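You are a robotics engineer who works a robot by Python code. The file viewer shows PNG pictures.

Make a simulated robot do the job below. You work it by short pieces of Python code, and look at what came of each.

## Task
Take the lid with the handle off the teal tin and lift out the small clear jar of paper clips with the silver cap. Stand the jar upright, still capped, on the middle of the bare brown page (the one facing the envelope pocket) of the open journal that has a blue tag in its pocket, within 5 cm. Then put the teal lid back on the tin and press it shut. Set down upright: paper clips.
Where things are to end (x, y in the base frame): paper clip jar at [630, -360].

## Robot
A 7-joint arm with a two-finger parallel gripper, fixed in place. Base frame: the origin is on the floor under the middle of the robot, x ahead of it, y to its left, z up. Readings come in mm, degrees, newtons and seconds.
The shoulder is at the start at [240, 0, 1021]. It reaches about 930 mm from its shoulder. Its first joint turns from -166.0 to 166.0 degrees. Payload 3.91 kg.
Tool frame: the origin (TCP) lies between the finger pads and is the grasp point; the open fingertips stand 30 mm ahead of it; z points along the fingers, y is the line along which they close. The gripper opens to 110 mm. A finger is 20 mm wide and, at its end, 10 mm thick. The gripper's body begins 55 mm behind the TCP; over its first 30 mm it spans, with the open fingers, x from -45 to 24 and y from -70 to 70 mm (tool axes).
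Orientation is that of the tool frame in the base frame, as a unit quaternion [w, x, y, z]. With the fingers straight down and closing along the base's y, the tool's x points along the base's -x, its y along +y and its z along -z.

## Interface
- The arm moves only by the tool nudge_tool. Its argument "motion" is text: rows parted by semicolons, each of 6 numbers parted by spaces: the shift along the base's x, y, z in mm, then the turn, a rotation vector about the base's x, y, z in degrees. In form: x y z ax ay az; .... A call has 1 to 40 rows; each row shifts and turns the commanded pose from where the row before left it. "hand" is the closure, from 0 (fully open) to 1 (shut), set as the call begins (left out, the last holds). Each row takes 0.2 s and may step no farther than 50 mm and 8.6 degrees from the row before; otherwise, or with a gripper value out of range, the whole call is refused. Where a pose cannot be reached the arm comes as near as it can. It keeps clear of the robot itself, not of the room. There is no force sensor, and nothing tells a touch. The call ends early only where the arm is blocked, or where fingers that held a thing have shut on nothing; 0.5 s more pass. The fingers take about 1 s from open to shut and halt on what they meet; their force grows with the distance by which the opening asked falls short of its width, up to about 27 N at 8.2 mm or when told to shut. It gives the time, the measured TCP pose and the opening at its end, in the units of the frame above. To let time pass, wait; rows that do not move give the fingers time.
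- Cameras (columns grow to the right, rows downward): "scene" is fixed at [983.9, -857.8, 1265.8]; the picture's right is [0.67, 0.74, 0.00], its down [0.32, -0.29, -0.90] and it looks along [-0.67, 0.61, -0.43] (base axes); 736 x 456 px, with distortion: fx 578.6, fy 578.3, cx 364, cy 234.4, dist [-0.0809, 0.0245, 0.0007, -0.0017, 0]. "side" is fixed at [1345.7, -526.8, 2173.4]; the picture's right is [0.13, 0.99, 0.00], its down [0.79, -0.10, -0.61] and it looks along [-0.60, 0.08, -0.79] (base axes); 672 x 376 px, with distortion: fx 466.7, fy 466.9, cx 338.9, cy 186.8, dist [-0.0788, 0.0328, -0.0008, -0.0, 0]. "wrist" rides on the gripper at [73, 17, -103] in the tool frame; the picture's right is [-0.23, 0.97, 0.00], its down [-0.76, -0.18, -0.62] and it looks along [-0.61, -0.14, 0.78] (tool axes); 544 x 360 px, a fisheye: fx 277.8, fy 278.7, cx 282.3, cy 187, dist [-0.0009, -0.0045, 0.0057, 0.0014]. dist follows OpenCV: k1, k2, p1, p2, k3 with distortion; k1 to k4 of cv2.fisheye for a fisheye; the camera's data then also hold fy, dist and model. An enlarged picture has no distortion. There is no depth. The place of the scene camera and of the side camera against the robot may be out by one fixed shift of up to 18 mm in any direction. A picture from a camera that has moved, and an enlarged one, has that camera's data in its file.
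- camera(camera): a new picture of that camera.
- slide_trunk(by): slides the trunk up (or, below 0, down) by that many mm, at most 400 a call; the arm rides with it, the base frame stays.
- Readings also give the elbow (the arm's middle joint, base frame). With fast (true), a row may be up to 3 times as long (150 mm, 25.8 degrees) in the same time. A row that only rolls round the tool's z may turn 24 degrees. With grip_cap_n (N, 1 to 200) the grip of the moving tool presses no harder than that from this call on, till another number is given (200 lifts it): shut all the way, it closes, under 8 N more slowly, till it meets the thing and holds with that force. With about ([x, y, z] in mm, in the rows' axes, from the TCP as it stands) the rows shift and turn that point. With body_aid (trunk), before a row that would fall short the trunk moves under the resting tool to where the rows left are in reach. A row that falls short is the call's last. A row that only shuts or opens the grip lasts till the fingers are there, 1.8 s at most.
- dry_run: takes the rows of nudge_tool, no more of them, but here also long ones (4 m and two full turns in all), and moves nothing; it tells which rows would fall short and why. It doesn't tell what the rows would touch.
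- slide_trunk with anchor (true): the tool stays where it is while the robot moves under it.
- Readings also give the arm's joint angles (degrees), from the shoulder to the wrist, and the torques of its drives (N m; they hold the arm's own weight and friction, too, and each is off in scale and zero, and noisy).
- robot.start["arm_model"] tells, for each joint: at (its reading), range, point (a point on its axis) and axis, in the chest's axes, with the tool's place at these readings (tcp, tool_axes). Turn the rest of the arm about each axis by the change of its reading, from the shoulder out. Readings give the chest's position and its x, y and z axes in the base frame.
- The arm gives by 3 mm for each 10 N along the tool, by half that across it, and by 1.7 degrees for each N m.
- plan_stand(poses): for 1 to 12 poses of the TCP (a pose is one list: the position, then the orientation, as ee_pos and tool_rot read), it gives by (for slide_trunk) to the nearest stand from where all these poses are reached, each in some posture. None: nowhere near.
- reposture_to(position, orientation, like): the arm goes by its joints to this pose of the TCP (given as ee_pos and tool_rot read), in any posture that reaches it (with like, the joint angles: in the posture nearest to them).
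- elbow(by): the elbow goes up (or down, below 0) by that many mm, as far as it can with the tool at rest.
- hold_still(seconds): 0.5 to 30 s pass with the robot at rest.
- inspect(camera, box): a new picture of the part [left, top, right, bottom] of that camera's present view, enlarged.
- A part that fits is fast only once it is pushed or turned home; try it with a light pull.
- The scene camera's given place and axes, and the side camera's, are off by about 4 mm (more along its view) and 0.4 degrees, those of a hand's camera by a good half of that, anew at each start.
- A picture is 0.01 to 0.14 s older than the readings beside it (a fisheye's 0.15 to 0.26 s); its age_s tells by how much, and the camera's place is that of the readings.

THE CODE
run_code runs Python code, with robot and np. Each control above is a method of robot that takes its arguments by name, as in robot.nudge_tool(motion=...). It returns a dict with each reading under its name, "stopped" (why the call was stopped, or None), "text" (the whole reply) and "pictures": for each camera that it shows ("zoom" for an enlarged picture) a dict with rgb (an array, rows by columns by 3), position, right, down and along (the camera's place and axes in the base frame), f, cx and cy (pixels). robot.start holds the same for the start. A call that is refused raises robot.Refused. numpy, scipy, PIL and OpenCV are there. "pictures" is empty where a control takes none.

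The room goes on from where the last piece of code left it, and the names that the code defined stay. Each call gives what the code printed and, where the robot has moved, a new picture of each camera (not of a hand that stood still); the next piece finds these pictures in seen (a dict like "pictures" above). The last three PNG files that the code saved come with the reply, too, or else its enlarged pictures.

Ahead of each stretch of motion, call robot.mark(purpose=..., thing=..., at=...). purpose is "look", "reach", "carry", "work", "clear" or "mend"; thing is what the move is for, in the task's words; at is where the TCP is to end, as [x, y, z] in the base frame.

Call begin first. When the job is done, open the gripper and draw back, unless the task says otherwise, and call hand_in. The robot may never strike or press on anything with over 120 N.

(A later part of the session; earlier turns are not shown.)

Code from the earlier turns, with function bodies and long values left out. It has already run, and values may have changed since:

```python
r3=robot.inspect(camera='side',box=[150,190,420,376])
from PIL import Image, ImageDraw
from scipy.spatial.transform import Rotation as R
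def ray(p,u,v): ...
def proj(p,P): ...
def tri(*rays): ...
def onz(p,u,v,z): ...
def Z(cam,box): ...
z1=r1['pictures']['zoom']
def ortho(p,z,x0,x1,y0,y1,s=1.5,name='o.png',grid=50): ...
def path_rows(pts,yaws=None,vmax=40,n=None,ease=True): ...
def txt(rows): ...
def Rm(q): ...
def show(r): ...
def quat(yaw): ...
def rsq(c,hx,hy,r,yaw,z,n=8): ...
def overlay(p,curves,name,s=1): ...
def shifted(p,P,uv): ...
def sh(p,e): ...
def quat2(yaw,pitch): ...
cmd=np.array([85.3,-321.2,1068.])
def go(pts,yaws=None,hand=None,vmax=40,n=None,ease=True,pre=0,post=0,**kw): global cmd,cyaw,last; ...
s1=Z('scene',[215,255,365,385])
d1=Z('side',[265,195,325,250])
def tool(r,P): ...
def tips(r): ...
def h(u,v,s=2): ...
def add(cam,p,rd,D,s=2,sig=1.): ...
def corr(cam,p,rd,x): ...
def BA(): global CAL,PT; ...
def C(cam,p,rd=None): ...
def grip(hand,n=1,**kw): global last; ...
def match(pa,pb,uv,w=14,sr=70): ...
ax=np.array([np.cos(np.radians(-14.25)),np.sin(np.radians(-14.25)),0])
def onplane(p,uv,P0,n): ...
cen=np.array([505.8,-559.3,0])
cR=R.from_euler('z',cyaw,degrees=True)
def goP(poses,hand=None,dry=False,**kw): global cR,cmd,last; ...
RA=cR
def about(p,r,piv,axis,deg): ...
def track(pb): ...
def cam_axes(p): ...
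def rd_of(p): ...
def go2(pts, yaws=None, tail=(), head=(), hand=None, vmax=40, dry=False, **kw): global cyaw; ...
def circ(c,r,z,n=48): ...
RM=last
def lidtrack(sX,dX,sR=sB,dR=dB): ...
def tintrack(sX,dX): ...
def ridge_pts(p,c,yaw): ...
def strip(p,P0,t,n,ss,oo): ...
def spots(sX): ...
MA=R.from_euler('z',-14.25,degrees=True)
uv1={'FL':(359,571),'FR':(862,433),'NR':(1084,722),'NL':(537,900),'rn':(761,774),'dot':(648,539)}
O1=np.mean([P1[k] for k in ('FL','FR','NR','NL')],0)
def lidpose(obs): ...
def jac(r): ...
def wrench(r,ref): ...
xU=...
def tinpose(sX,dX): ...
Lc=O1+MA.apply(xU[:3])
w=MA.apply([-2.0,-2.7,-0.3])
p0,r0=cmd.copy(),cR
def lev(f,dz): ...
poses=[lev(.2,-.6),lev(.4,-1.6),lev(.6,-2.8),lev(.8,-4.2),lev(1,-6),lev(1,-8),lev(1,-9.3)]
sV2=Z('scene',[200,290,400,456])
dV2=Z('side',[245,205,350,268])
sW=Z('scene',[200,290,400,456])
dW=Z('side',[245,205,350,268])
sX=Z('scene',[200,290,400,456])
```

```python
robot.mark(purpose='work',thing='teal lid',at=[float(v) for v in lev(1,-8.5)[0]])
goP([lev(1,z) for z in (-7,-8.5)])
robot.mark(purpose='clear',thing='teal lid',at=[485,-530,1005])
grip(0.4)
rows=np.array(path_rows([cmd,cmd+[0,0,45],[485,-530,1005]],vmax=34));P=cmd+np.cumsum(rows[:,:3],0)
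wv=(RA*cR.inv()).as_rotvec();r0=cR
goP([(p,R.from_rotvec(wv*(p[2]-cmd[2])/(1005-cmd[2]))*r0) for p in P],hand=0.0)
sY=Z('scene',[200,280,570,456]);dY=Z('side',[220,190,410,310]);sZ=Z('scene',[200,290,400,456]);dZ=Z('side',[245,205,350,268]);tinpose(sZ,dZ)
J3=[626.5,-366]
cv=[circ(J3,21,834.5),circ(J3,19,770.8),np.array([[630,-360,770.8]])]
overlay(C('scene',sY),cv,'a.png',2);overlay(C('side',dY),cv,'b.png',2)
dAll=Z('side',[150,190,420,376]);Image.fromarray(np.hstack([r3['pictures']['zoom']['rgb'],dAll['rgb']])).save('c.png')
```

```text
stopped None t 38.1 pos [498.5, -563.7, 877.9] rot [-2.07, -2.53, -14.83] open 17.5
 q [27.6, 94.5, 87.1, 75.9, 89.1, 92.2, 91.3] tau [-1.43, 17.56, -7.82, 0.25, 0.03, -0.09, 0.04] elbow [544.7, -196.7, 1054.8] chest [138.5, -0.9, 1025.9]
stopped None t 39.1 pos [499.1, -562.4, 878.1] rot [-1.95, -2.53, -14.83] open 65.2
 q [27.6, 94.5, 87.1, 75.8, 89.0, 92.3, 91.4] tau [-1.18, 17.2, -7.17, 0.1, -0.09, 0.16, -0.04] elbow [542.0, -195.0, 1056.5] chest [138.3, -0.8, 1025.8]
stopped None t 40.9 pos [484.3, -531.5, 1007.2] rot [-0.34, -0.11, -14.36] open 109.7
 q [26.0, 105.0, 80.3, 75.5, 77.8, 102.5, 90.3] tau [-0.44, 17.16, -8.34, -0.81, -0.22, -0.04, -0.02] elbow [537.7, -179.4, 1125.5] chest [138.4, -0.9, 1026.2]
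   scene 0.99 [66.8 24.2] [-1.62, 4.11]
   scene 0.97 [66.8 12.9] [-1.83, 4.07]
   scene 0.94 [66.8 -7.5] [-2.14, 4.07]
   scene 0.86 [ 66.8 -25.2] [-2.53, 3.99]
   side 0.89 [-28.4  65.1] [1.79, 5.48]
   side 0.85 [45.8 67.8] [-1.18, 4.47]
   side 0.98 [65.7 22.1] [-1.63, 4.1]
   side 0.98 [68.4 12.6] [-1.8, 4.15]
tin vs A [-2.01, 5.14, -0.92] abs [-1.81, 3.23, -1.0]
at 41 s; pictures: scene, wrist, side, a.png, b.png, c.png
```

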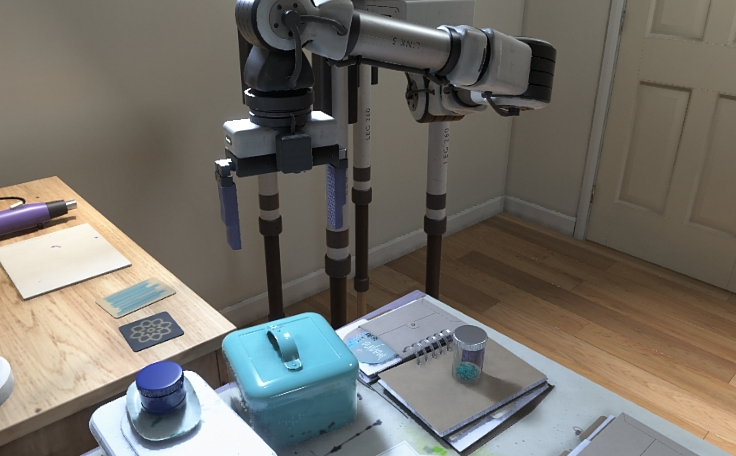

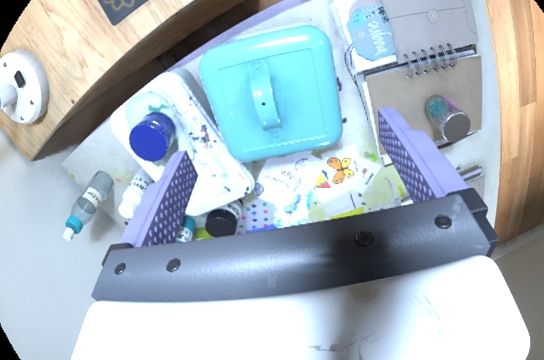

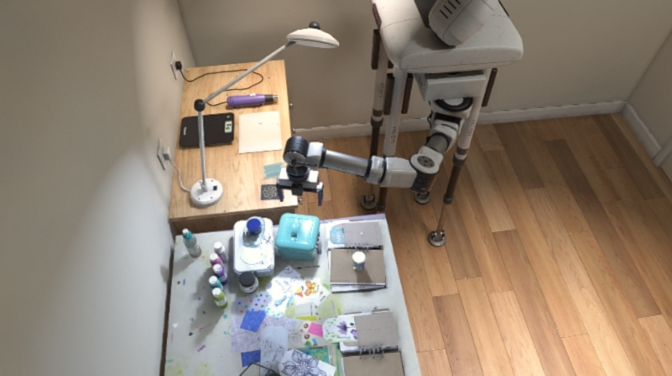

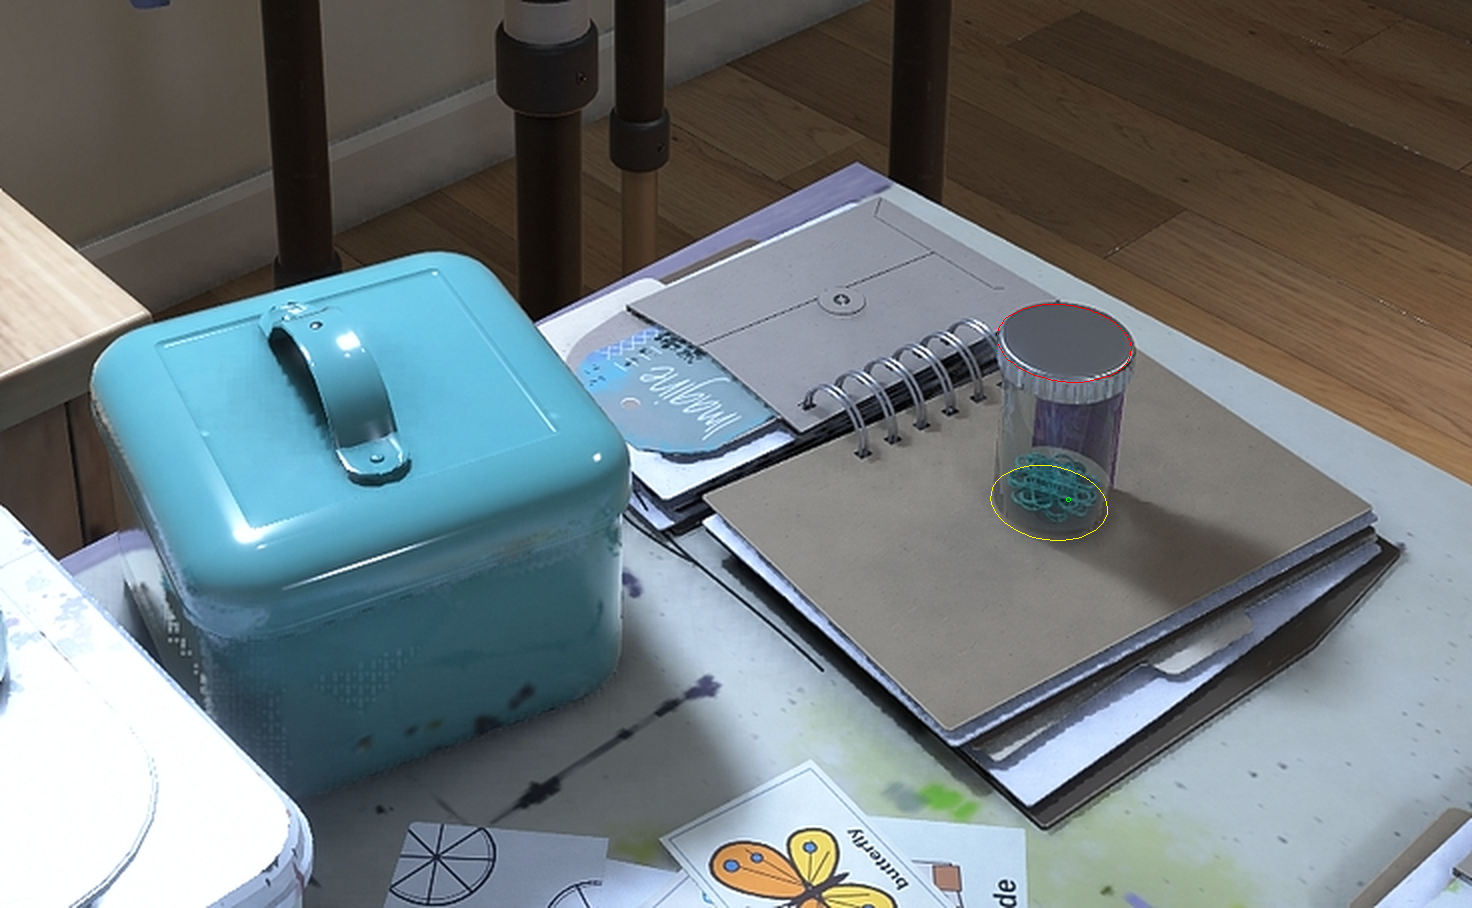

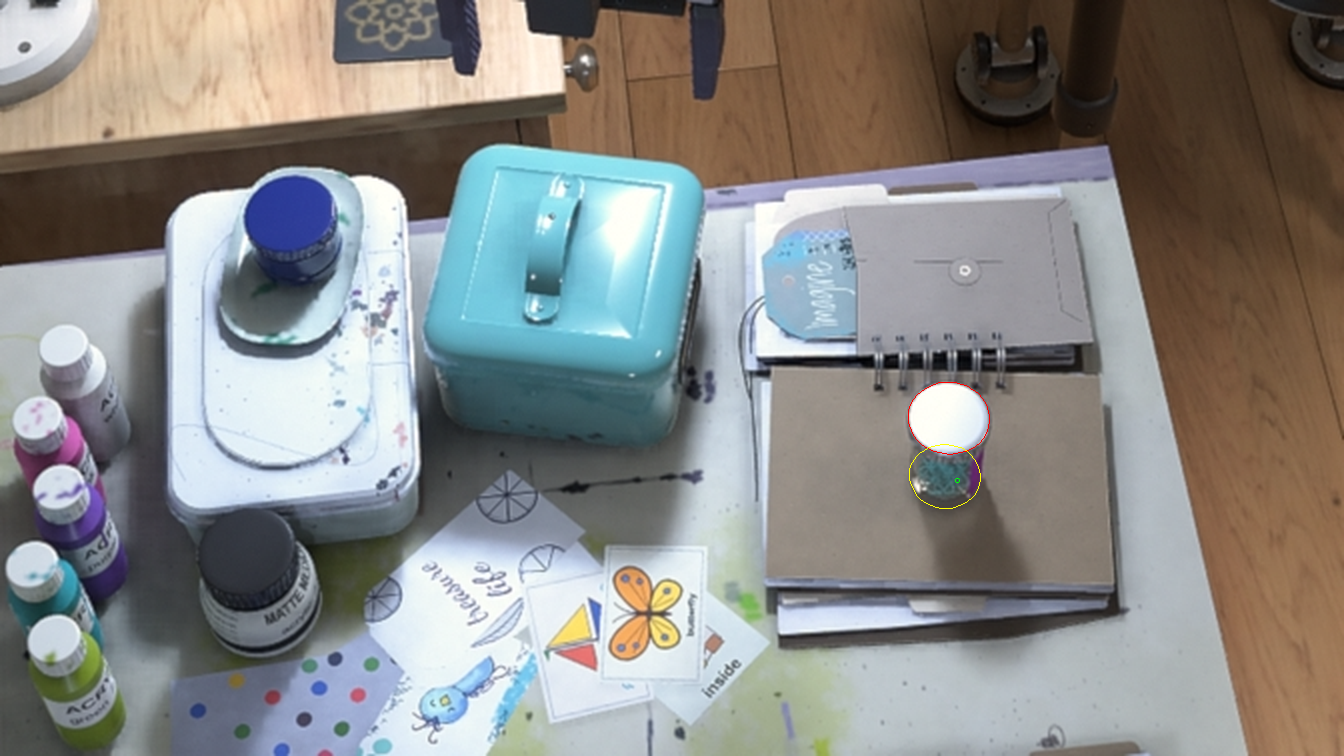

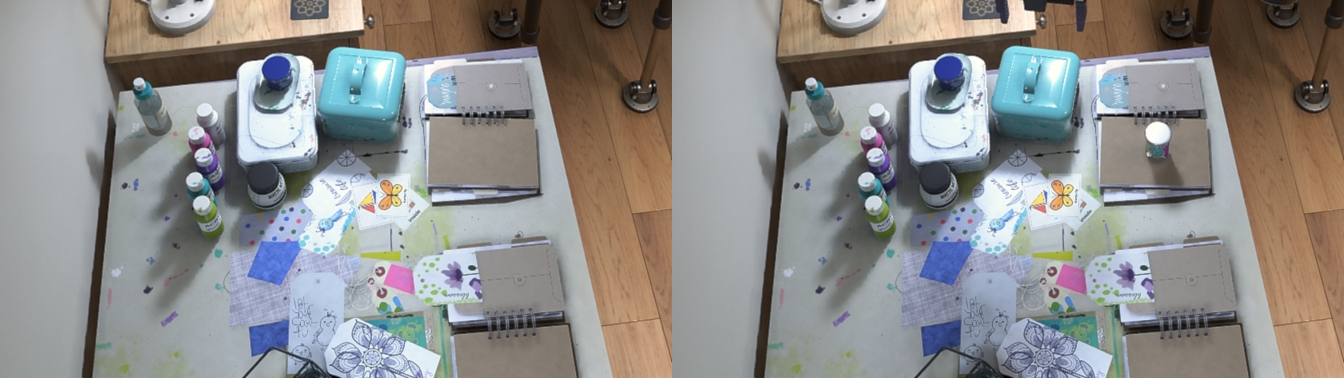

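```python
sF2=Z('scene',[215,255,365,385]);dF2=Z('side',[265,195,325,250])
D1={k:tuple((match(s1,sF2,h(*uv),w=12,sr=16)[0]+.5)*2-.5) for k,uv in uv1.items()}
u2={'rf':(695,343),'rn':(641,614),'dot':(665,412)}
D2={k:tuple((match(d1,dF2,h(*uv),w=8,sr=14)[0]+.5)*2-.5) for k,uv in u2.items()}
lidpose([(C('scene',s1),uv1),(C('side',d1),u2)]);lidpose([(C('scene',sF2),D1),(C('side',dF2),D2)])
Image.fromarray(np.hstack([z1['rgb'],sZ['rgb']])).save('a.png')
```

```text
shift(tin axes) [-0.17, 0.04, -0.11] rot [-0.0, -0.02, -0.01] rms 0.22
   FL [-0.2  0.  -0.1]
   FR [-0.2  0.  -0.1]
   NR [-0.2  0.  -0.1]
   NL [-0.2  0.  -0.1]
shift(tin axes) [-2.29, 3.14, -0.18] rot [0.07, -0.12, -1.01] rms 0.27
   FL [-3.3  4.2 -0.4]
   FR [-1.2  4.2 -0.2]
   NR [-1.3  2.1  0. ]
   NL [-3.3  2.1 -0.1]
at 41 s; pictures: a.png
```

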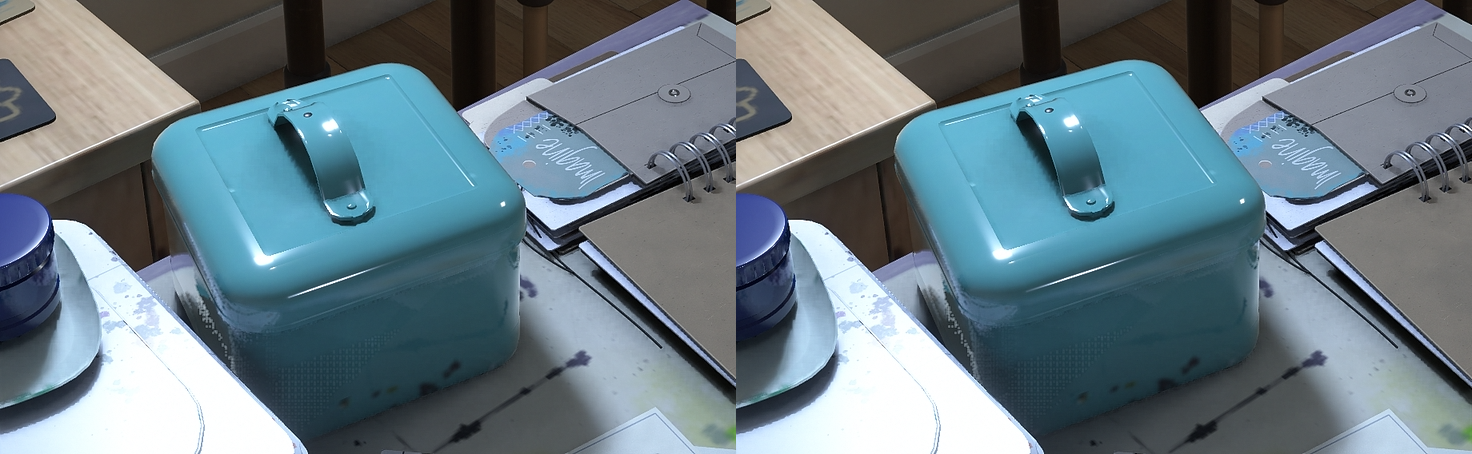

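Request:
hand_in()

```text
Handed in.
```

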